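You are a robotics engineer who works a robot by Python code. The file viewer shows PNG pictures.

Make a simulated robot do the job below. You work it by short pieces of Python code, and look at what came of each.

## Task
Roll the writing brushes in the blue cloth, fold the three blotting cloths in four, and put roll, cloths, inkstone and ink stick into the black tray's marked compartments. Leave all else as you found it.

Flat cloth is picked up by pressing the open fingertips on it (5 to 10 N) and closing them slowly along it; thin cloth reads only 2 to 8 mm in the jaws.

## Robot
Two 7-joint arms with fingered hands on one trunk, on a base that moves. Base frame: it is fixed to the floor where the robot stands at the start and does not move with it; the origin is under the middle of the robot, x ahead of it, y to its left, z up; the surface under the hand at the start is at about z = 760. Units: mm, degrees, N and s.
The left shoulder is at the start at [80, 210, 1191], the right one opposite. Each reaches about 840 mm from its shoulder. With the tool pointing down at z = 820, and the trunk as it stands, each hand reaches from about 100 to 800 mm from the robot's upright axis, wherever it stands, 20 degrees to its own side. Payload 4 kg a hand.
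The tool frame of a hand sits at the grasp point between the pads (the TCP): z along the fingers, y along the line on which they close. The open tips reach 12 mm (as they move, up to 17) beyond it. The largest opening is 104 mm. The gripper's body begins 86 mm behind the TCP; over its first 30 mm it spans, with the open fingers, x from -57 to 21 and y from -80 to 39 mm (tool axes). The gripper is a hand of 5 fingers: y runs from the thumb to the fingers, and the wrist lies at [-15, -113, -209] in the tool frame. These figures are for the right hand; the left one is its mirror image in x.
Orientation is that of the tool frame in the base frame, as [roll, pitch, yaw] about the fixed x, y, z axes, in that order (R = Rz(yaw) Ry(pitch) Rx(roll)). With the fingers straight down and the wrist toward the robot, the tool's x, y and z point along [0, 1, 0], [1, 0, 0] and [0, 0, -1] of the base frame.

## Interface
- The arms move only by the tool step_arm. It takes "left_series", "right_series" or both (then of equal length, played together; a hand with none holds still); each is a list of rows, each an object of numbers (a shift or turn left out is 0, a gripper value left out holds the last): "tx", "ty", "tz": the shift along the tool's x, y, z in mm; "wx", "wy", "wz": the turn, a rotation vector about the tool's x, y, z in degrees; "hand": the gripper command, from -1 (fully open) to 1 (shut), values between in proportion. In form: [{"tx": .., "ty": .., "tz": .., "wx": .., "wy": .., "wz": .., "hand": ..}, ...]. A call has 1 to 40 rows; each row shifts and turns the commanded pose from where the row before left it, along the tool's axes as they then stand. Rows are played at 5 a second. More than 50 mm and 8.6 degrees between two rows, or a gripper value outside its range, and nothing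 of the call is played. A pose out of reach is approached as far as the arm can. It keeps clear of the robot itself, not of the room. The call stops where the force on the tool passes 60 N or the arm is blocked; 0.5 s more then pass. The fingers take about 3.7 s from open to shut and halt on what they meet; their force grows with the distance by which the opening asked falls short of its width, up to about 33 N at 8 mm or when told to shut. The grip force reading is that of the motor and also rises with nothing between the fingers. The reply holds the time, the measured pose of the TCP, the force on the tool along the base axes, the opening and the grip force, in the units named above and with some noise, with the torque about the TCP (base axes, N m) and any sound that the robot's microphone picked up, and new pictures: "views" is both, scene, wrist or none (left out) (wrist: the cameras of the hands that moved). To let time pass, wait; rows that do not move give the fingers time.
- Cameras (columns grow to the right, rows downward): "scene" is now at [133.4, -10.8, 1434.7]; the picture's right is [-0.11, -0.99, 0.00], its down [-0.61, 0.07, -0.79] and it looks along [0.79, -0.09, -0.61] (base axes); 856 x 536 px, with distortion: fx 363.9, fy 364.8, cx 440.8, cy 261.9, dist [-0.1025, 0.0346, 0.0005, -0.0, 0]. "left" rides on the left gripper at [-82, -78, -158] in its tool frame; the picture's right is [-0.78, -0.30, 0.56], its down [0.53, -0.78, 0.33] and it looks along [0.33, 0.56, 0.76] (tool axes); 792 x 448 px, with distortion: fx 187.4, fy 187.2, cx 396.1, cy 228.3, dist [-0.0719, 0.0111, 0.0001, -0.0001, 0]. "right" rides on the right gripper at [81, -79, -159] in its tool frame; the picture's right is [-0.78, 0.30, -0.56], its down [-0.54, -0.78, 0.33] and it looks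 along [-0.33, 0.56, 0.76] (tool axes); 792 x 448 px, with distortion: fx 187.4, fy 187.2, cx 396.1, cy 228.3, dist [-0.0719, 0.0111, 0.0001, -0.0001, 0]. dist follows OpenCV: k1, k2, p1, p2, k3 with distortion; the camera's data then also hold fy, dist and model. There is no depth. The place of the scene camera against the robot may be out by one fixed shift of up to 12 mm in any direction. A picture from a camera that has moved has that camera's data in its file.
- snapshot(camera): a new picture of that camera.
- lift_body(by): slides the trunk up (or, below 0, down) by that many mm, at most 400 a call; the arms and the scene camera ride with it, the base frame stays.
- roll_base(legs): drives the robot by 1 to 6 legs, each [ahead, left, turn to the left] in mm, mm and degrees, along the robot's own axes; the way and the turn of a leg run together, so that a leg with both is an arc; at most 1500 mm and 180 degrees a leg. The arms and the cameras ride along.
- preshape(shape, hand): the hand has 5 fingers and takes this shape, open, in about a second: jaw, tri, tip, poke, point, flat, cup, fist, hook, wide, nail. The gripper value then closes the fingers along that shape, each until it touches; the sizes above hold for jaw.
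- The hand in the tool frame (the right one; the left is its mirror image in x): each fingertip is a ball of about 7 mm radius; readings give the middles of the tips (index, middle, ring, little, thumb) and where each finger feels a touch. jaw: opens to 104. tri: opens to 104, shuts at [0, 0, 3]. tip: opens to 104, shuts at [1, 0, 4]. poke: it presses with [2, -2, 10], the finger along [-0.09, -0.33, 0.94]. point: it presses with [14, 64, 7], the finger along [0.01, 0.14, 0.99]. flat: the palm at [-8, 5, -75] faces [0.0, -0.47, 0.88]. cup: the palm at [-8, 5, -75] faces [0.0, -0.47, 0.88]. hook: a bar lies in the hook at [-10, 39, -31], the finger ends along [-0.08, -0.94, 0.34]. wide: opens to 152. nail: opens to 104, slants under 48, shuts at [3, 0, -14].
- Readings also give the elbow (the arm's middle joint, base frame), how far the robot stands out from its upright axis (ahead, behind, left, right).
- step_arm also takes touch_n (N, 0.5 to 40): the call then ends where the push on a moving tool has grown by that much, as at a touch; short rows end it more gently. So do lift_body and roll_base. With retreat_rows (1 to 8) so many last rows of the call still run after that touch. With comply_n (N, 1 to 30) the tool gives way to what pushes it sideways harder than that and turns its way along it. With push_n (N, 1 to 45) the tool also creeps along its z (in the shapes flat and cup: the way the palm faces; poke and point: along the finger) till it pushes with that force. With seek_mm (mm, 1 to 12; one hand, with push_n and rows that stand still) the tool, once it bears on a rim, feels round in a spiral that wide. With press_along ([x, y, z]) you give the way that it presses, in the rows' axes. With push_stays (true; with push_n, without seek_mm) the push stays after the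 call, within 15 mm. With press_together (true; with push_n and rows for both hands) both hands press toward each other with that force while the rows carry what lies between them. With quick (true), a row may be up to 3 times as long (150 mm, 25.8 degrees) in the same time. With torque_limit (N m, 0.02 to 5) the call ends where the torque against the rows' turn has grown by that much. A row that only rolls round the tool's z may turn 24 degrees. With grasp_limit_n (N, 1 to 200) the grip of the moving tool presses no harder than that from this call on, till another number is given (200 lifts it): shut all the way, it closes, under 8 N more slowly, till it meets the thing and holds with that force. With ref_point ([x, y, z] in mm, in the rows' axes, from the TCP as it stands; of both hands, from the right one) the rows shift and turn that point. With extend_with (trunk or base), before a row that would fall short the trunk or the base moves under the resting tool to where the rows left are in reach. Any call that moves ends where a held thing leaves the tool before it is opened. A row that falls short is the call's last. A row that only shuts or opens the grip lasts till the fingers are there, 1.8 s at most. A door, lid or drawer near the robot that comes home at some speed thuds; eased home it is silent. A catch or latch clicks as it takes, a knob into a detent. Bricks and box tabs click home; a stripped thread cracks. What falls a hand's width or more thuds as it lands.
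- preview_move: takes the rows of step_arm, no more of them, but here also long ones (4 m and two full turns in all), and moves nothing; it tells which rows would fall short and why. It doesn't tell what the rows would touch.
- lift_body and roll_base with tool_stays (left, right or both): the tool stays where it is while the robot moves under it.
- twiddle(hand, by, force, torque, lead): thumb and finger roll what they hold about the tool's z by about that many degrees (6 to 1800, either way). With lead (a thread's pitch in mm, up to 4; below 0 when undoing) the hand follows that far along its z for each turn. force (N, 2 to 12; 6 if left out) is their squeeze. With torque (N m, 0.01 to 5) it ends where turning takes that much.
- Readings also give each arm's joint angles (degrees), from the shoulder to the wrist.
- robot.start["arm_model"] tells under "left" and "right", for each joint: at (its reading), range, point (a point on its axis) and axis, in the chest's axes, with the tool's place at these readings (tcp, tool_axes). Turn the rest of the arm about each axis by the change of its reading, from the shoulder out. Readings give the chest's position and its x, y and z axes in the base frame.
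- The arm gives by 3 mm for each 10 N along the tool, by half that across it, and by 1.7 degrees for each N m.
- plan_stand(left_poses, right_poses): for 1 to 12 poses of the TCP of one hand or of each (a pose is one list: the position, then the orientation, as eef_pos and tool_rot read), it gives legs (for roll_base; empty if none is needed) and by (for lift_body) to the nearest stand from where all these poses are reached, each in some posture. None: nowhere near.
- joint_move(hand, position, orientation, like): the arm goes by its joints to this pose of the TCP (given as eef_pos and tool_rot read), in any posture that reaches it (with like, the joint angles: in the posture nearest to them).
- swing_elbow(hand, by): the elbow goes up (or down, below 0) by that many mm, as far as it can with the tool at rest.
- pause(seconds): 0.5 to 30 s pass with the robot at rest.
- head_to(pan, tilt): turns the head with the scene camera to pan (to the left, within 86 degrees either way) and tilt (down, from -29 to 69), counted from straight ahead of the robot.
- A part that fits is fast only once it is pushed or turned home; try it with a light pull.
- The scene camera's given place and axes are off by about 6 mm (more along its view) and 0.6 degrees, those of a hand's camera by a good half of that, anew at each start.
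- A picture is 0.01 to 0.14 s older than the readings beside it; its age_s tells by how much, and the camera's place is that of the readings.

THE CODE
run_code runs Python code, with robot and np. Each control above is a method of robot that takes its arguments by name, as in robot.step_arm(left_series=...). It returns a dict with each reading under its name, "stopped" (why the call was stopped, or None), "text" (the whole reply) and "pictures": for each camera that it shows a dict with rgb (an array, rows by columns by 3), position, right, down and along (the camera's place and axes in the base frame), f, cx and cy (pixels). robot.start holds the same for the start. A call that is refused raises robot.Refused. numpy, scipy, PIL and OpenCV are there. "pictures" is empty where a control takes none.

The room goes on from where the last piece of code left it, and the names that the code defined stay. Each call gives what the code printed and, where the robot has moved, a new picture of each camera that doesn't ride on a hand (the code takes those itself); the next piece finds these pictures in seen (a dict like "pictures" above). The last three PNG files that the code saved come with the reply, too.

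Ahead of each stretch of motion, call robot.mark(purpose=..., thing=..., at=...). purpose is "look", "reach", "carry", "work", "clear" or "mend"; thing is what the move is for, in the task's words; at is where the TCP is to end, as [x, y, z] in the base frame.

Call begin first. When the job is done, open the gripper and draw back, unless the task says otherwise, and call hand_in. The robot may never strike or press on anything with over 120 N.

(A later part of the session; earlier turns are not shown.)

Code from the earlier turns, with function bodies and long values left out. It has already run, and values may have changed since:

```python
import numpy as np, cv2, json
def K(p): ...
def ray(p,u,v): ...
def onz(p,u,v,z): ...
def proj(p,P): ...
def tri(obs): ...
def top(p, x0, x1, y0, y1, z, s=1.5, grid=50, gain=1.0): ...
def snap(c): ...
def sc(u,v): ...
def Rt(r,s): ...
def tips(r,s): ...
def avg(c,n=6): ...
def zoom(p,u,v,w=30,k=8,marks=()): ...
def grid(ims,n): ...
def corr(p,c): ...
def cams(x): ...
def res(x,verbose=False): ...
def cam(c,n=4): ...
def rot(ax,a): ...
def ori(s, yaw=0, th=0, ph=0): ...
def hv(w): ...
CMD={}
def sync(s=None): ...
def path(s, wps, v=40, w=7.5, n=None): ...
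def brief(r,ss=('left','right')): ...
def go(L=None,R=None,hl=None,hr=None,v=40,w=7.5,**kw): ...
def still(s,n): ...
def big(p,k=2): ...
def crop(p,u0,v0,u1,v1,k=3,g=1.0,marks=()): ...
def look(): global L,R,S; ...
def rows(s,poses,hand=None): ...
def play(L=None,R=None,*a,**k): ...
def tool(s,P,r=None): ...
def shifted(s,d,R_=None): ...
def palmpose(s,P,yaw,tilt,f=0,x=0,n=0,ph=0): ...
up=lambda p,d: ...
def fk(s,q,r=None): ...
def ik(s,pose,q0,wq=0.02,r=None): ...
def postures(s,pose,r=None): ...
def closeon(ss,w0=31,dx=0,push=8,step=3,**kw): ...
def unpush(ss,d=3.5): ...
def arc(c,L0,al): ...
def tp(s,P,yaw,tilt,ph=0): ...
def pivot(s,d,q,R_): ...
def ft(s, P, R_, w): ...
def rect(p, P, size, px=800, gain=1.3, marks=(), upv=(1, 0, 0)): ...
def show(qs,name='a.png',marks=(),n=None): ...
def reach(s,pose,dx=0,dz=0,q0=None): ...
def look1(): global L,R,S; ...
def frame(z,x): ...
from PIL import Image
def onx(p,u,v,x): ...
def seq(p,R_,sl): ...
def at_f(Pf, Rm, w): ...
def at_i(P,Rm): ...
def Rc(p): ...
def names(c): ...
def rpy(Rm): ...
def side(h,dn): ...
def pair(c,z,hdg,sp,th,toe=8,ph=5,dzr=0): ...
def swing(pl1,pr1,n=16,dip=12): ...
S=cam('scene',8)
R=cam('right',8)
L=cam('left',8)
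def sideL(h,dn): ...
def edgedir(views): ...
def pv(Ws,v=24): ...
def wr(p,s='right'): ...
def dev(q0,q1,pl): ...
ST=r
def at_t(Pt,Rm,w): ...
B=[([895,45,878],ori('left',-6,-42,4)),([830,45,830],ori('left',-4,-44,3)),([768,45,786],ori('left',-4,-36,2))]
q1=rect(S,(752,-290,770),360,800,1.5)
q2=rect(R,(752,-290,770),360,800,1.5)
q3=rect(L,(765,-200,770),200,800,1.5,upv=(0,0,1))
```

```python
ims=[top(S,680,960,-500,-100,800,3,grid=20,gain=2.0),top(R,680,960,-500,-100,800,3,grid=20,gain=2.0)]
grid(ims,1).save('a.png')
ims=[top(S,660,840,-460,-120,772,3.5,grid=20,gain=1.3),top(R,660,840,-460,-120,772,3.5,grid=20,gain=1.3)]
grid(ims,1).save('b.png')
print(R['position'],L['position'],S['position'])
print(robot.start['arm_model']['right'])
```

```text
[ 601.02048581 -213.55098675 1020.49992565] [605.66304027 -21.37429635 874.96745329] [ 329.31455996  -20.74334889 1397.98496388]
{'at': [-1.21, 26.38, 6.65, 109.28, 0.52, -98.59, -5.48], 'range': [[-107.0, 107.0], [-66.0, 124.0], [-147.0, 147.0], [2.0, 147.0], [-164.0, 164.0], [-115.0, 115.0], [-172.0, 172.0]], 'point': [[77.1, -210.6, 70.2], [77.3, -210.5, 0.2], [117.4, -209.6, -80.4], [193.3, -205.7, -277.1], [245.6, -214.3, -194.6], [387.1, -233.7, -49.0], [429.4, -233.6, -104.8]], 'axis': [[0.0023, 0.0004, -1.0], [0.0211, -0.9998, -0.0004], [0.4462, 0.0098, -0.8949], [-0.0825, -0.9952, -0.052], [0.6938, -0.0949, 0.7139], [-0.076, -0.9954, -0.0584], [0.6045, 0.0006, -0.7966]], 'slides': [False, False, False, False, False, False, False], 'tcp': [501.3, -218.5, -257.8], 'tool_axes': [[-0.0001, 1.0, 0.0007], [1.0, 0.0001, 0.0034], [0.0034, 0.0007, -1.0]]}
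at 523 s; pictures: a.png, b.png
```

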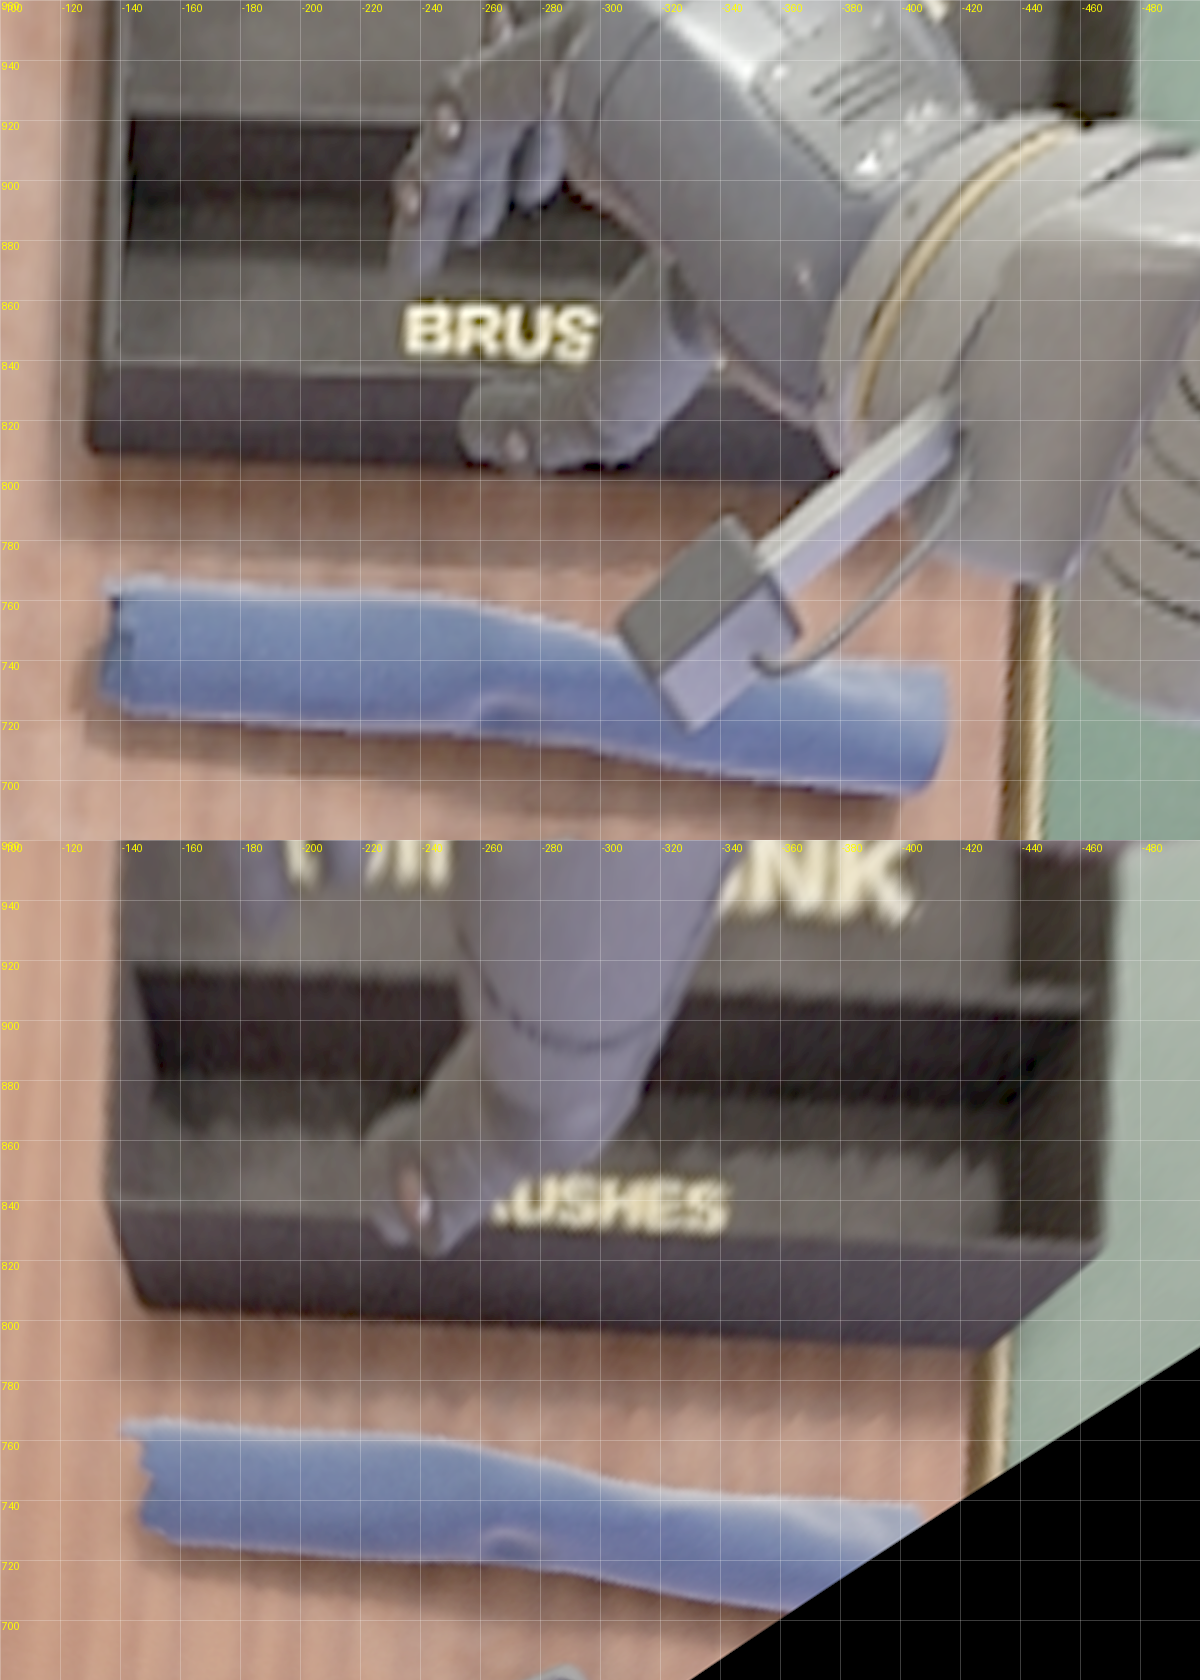

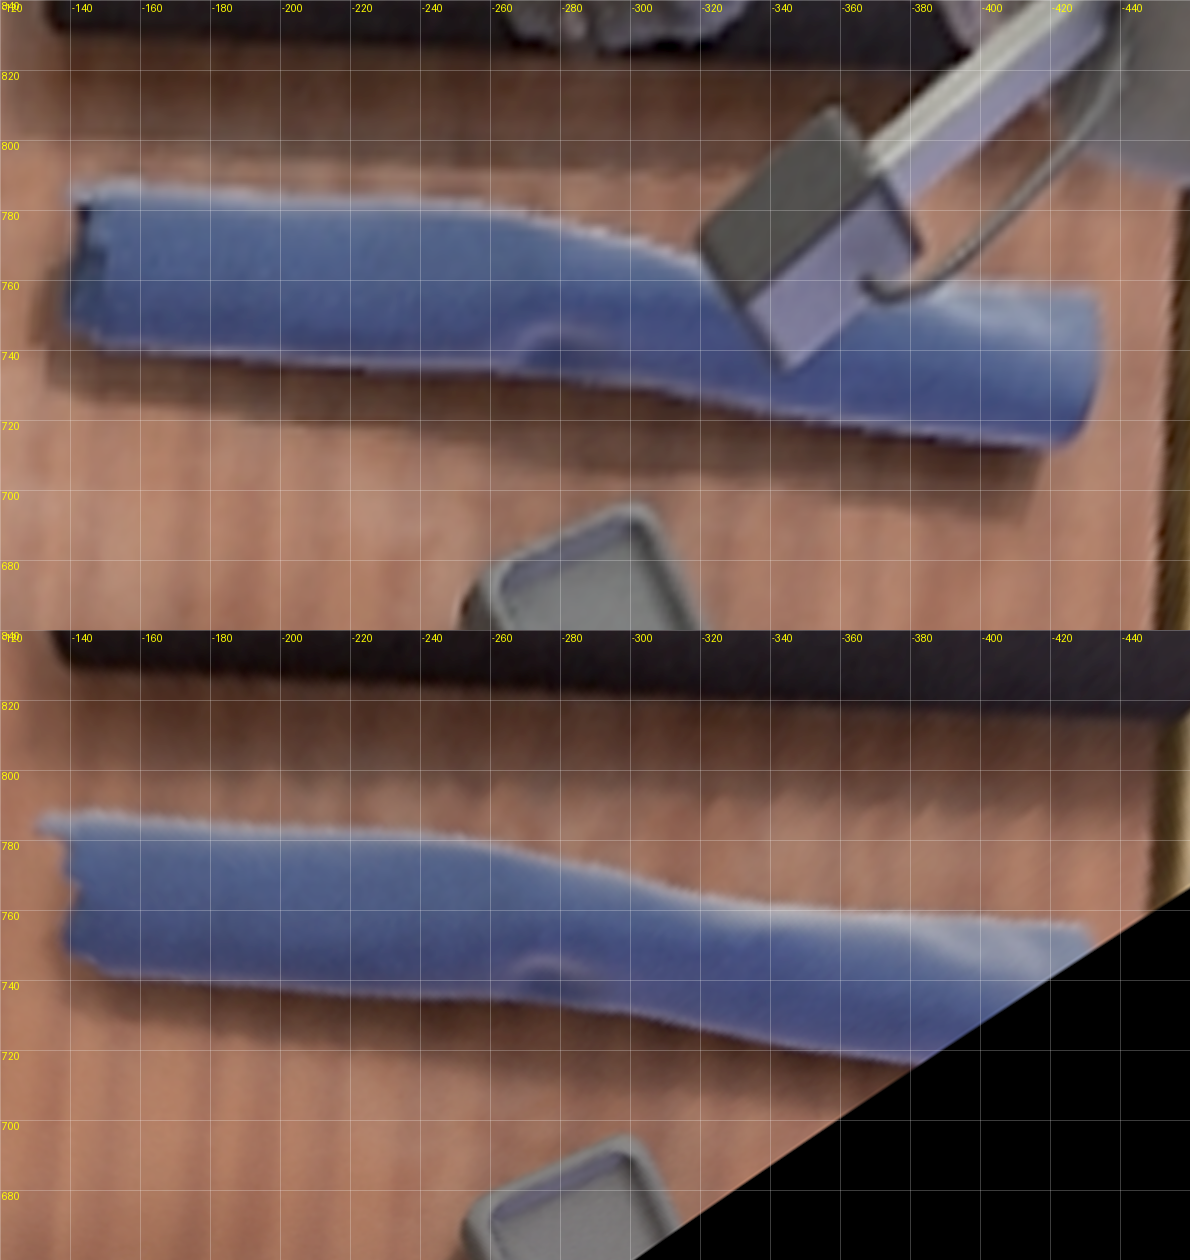

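```python
sync('right')
Rg=ori('right',-6,-1,2)
r=go(R=[((756,-265,850),ori('right',4,-7,2)),((753.5,-283,805),Rg),((753.5,-283,777),Rg),((753.5,-283,850),Rg),((880,-298,860),ori('right',-3.5,-1,2)),((875,-298,785),ori('right',-3.5,-1,2))],prev=True)
q=np.array(ST['right_joint angles'])
for P_ in [((756,-265,850),ori('right',4,-7,2)),((753.5,-283,777),Rg),((753.5,-283,850),Rg),((880,-298,860),ori('right',-3.5,-1,2)),((875,-298,785),ori('right',-3.5,-1,2))]:
    a=reach('right',(np.array(P_[0],float),P_[1]),q0=q);print(a);q=np.array(a[0],float)
print(ST['chest position'],ST['robot x, y, heading'],ST['trunk travel left (down, up)'])
```

```text
every row is in reach
right fingertips at the last pose, as now bent (base frame): [[898.0, -294.0, 782.0], [897.0, -311.0, 781.0], [897.0, -328.0, 785.0], [897.0, -342.0, 797.0], [852.0, -297.0, 782.0]]
([54, 91, -124, 100, 29, -34, 85], np.float64(0.0), [463, -495, 1206])
([50, 81, -127, 90, 30, -38, 89], np.float64(0.0), [479, -482, 1158])
([51, 94, -123, 98, 42, -40, 85], np.float64(0.0), [474, -487, 1221])
([39, 88, -115, 66, 70, -35, 48], np.float64(0.0), [521, -447, 1188])
([37, 79, -118, 59, 63, -29, 52], np.float64(0.0), [526, -435, 1141])
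[223.7, -31.7, 1191.1] [220.7, -31.0, -0.1] [-566.0, 274.0]
at 523 s; pictures: scene
```

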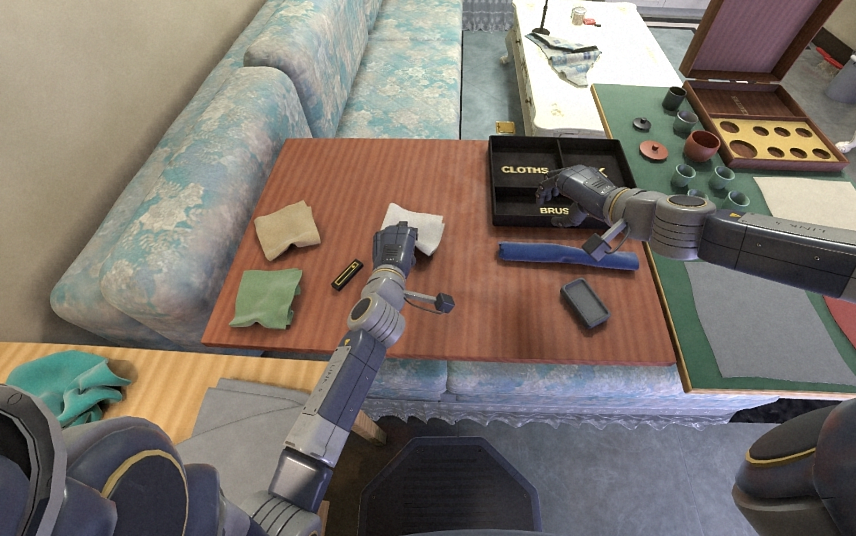

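```python
robot.mark(purpose='reach',thing='roll of writing brushes',at=[753.5,-283,772])
r=go(R=[((755,-268,845),ori('right',2,-6,2)),((753.5,-283,803),Rg),((753.5,-283,778),Rg)],hr=hv(60),v=30,w=6)
brief(r,['left']);print(tips(r,'right').round(1))
look()
show([rect(R,(753,-285,772),200,800,1.4,upv=(0,0,1)),rect(L,(753,-260,772),220,800,1.4,upv=(0,0,1))],'a.png')
```

```text
t 525.5 stopped: None
  right [753.2, -282.9, 778.1] [178.8, -1.8, 84.1] F [2.3, 1.5, 1.1] open 59.6 grip 0.0 j [49, 84, -129, 91, 29, -37, 93] elb [485.0, -478.0, 1170.0]
  | right joints allow a turn about the tool's z of: [160.0, -360.0]
t 525.5 stopped: None
  left [768.3, 45.0, 785.5] [144.1, 1.5, 85.0] F [2.3, -0.5, -0.4] open 10.4 grip 12.3 j [12, -2, -32, 88, -49, -19, 52] elb [271.0, 184.0, 892.0]
  | right joints allow a turn about the tool's z of: [160.0, -360.0]
[[ 790.4 -280.4  775.9]
 [ 789.  -297.4  774.8]
 [ 788.4 -314.8  778. ]
 [ 787.4 -329.6  789.4]
 [ 715.4 -278.8  774.1]]
at 526 s; pictures: scene, a.png
```

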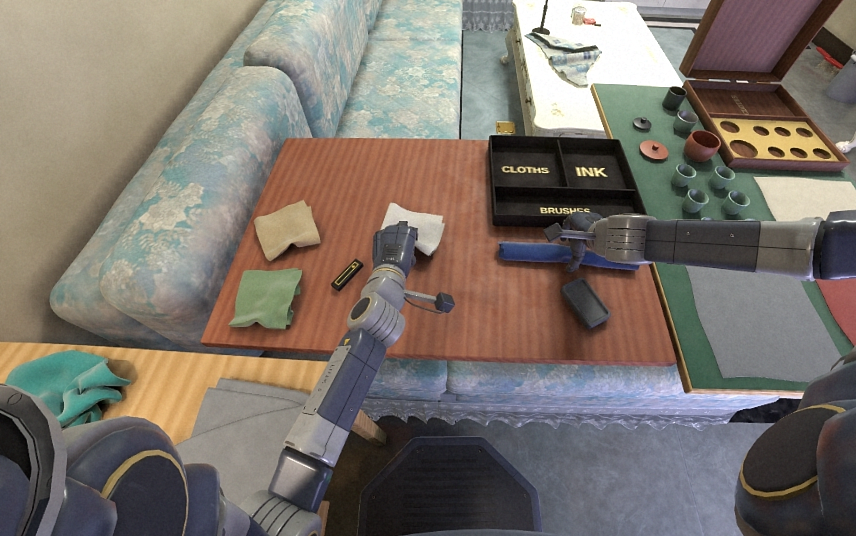

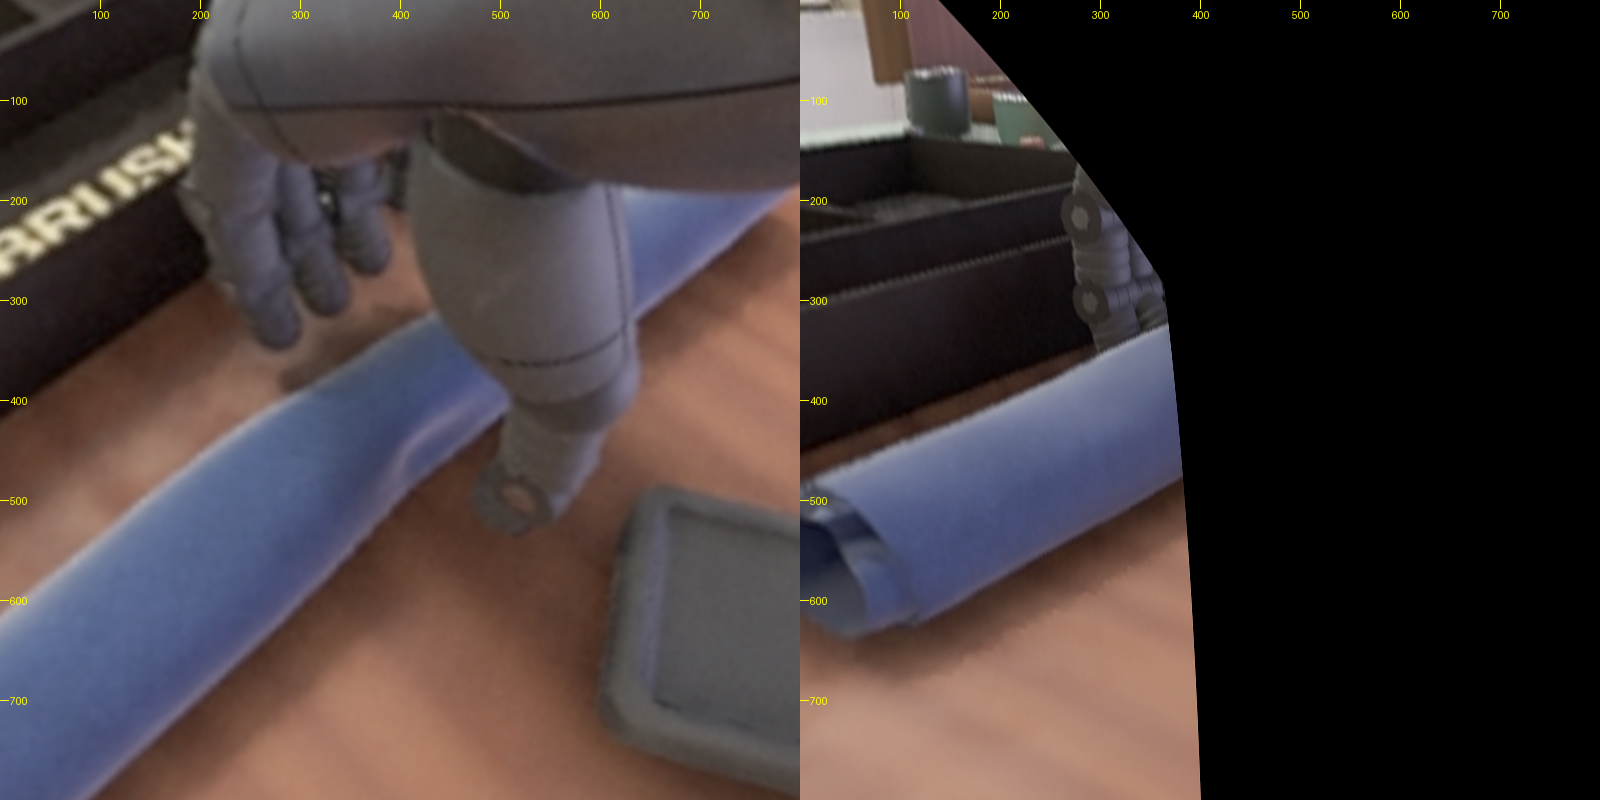

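```python
p0=CMD['right'][0].copy()
P_=[(p0+[-0.5,0,-2.5],Rg),(p0+[-1,0,-5],Rg)]+[(p0+[-1,0,-5.5],Rg)]*3
ws=[hv(60)]*5+[hv(w) for w in np.linspace(56,8,13)]+[hv(8)]*2
P_=P_+[P_[-1]]*(len(ws)-len(P_))
r=play(None,P_,None,ws,push_n=8,grasp_limit_n=12)
print(tips(r,'right').round(1))
look()
show([rect(R,(753,-285,772),200,800,1.4,upv=(0,0,1)),rect(L,(753,-240,772),220,800,1.4,upv=(0,0,1))],'a.png')
show([rect(S,(752,-290,770),360,800,1.5)],'b.png')
```

```text
t 527.6 stopped: stopped in row 7 (right hand): the held thing left the tool; the commanded pose is now the measured one
  right [752.4, -282.7, 772.2] [179.2, -1.8, 84.1] F [2.4, 0.1, 3.4] open 55.2 grip 0.1 j [49, 83, -129, 90, 29, -37, 92] elb [485.0, -477.0, 1166.0]
  | left_mean force: [2.15, -0.63, -0.11]
  | right_mean force: [0.52, 0.72, 9.29]
  | right_touch: [-, -, -, -, [3.7, -42.0, 12.7]]
  | right joints allow a turn about the tool's z of: [160.0, -360.0]
  | stopped in row 7 (right hand): the held thing left the tool; the commanded pose is now the measured one
[[ 784.6 -280.4  768.5]
 [ 783.7 -296.7  768.9]
 [ 783.1 -314.3  771. ]
 [ 783.  -328.3  782.9]
 [ 714.6 -278.6  768.5]]
at 528 s; pictures: scene, a.png, b.png
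```

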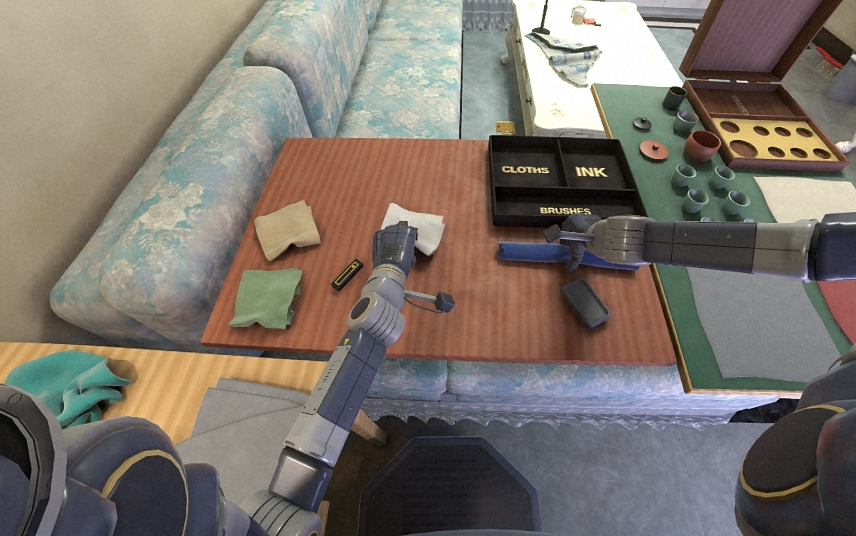

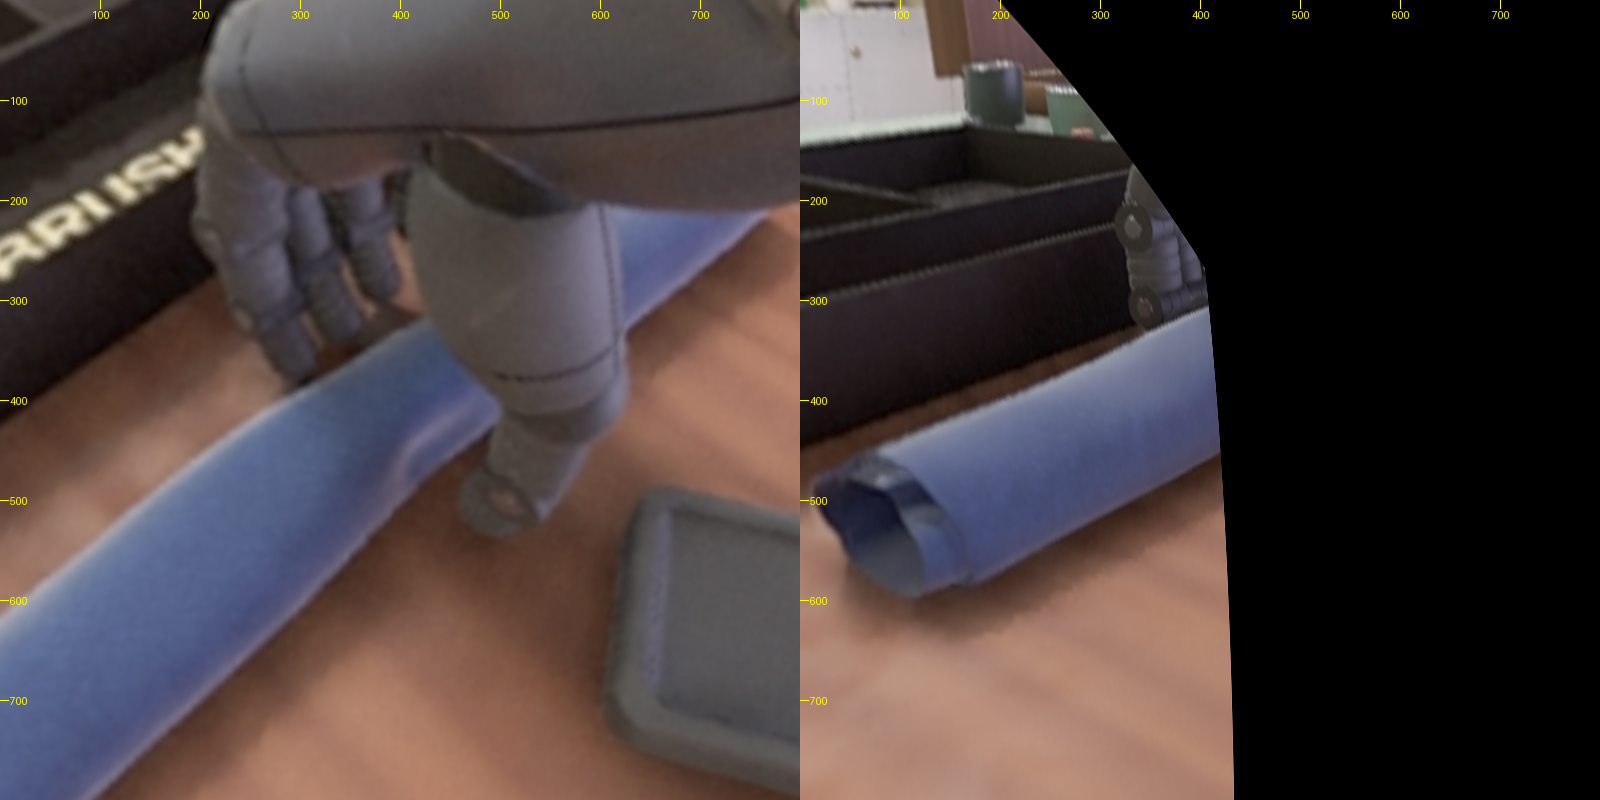

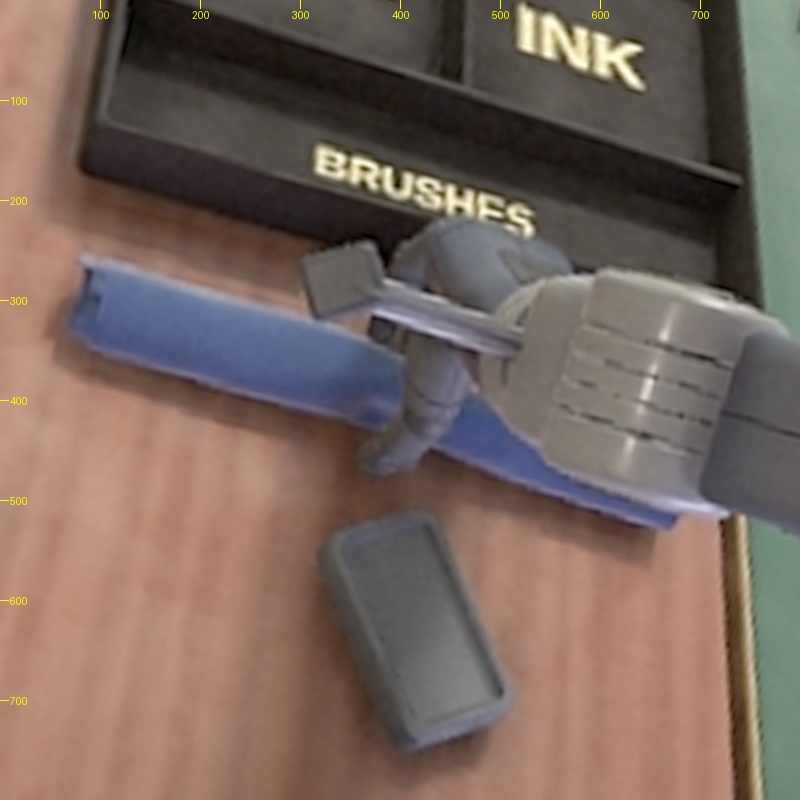

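```python
p0=CMD['right'][0].copy();R_=CMD['right'][1]
ws=[hv(w) for w in np.linspace(51,6,11)]+[hv(4)]*2
P_=[(p0+[0,0,0.2],R_)]*len(ws)
r=play(None,P_,None,ws)
print(tips(r,'right').round(1))
look()
show([rect(R,(753,-285,772),200,800,1.4,upv=(0,0,1)),rect(L,(753,-240,772),220,800,1.4,upv=(0,0,1))],'a.png')
show([rect(S,(752,-290,770),360,800,1.5)],'b.png')
```

```text
t 531.1 stopped: None
  right [752.0, -282.4, 773.5] [179.1, -1.8, 84.2] F [1.9, 0.0, 6.8] open 27.6 grip 12.3 j [49, 83, -129, 90, 28, -37, 92] elb [485.0, -477.0, 1166.0]
  | left_mean force: [2.32, -0.48, 0.14]
  | right_mean force: [2.01, -0.12, 4.79]
  | right_touch: [[5.7, 16.3, 3.7], -, -, -, [-0.4, -9.5, 4.8]]
  | right joints allow a turn about the tool's z of: [160.0, -360.0]
[[ 774.7 -278.9  769.7]
 [ 770.5 -296.   769.9]
 [ 766.9 -311.9  771.6]
 [ 766.8 -326.8  784.2]
 [ 736.9 -279.6  771.6]]
at 532 s; pictures: scene, a.png, b.png
```

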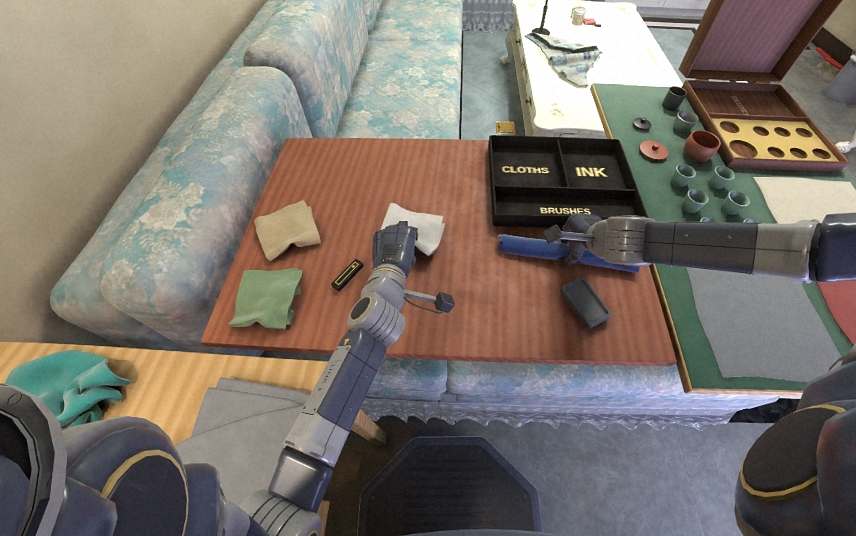

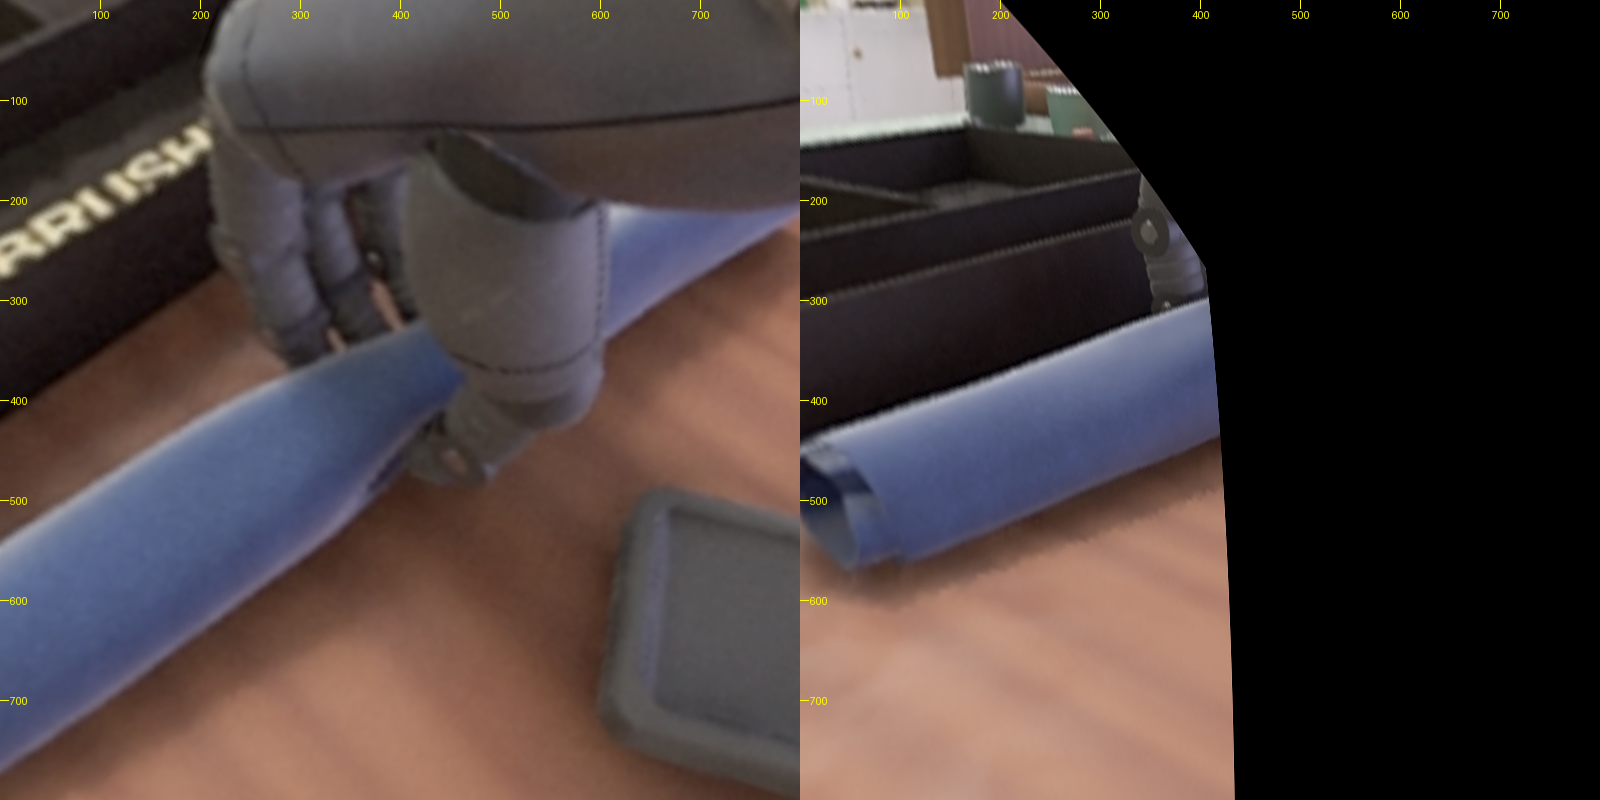

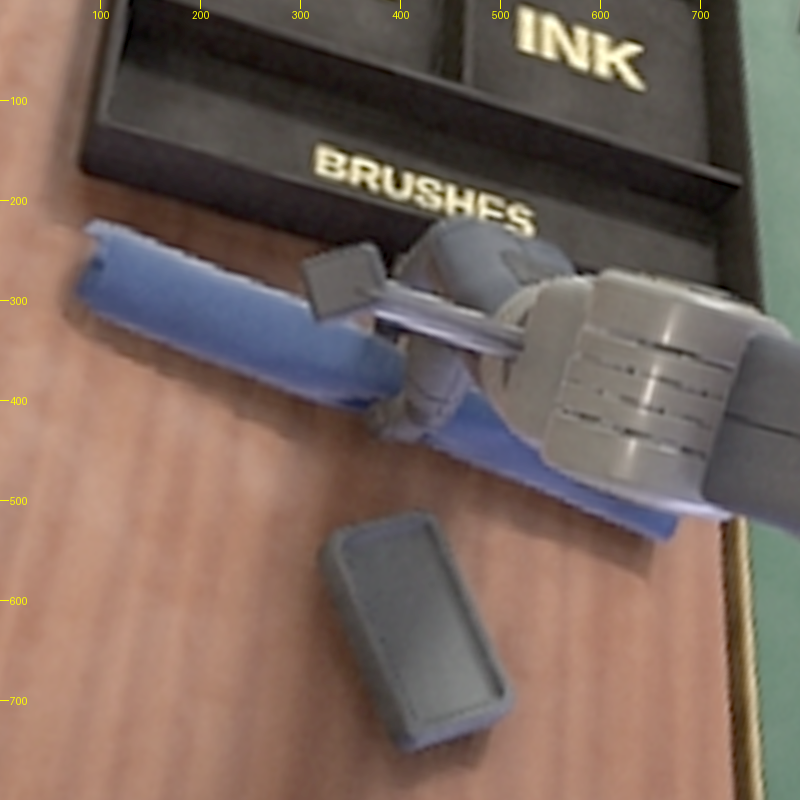

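```python
robot.mark(purpose='carry',thing='roll of writing brushes',at=[876,-298,790])
p0=CMD['right'][0].copy();R_=CMD['right'][1]
P_=[(p0+[0,0,dz_],R_) for dz_ in [3,7,12,18,25,32,38]]
r=play(None,P_)
print(tips(r,'right').round(1))
look()
show([rect(R,(753,-285,805),260,800,1.4,upv=(0,0,1)),rect(L,(763,-220,795),220,800,1.4,upv=(0,0,1))],'a.png')
show([rect(S,(752,-290,800),360,800,1.5)],'b.png')
```

```text
t 534.3 stopped: None
  right [751.8, -282.8, 809.5] [179.1, -1.8, 84.1] F [1.9, 1.5, -0.1] open 17.6 grip 11.7 j [50, 89, -128, 95, 34, -38, 91] elb [483.0, -480.0, 1199.0]
  | right_touch: [[7.4, 9.5, 1.8], -, -, -, -]
  | right joints allow a turn about the tool's z of: [150.0, -40.0]
[[ 768.1 -278.3  807.1]
 [ 765.3 -295.9  807.1]
 [ 761.6 -311.4  808.4]
 [ 762.6 -326.7  821. ]
 [ 741.9 -279.5  808.5]]
at 535 s; pictures: scene, a.png, b.png
```

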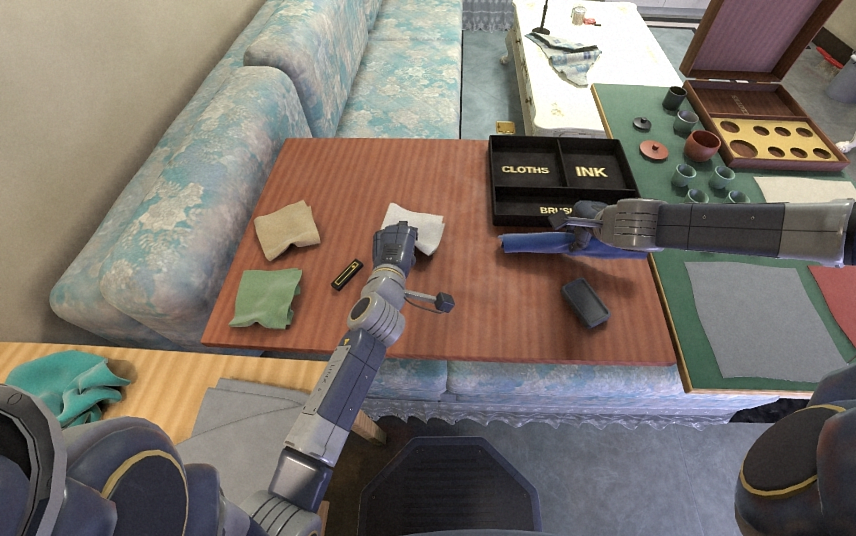

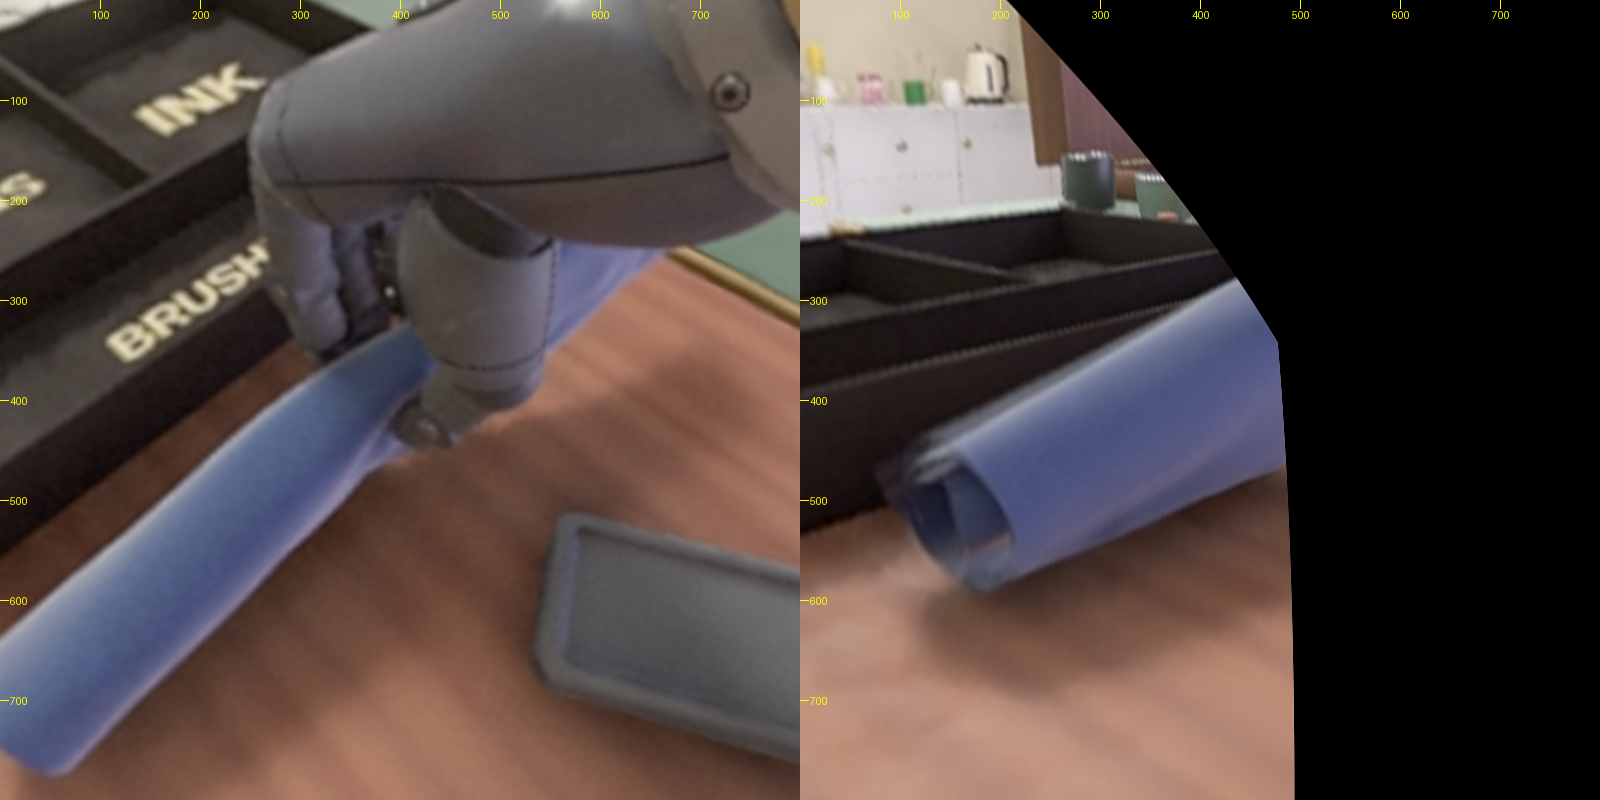

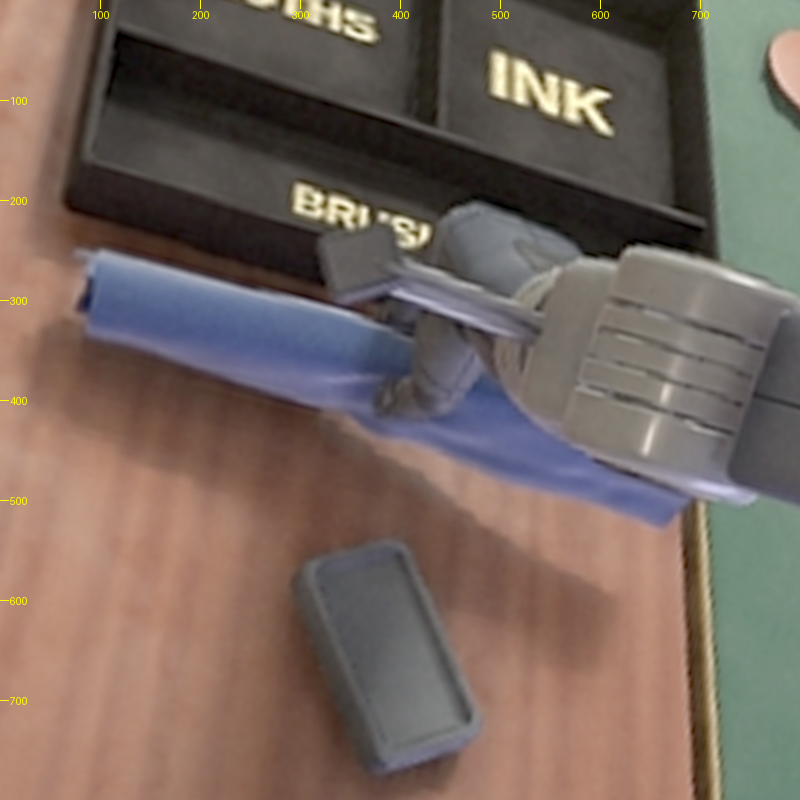

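```python
qa=rect(S,(775,-140,785),120,600,1.5);qb=rect(R,(775,-140,785),120,600,1.5,upv=(0,0,1));qc=rect(L,(775,-140,785),120,600,1.5,upv=(0,0,1))
show([qa,qb,qc],'a.png')
qd=rect(S,(735,-400,800),200,700,1.5);qe=rect(R,(735,-400,800),260,700,1.5,upv=(0,0,1))
show([qd,qe],'b.png')
grid([Image.fromarray(L['rgb']),Image.fromarray(R['rgb'])],1).resize((1188,1344)).save('c.png')
```

```text
at 535 s; pictures: a.png, b.png, c.png
```

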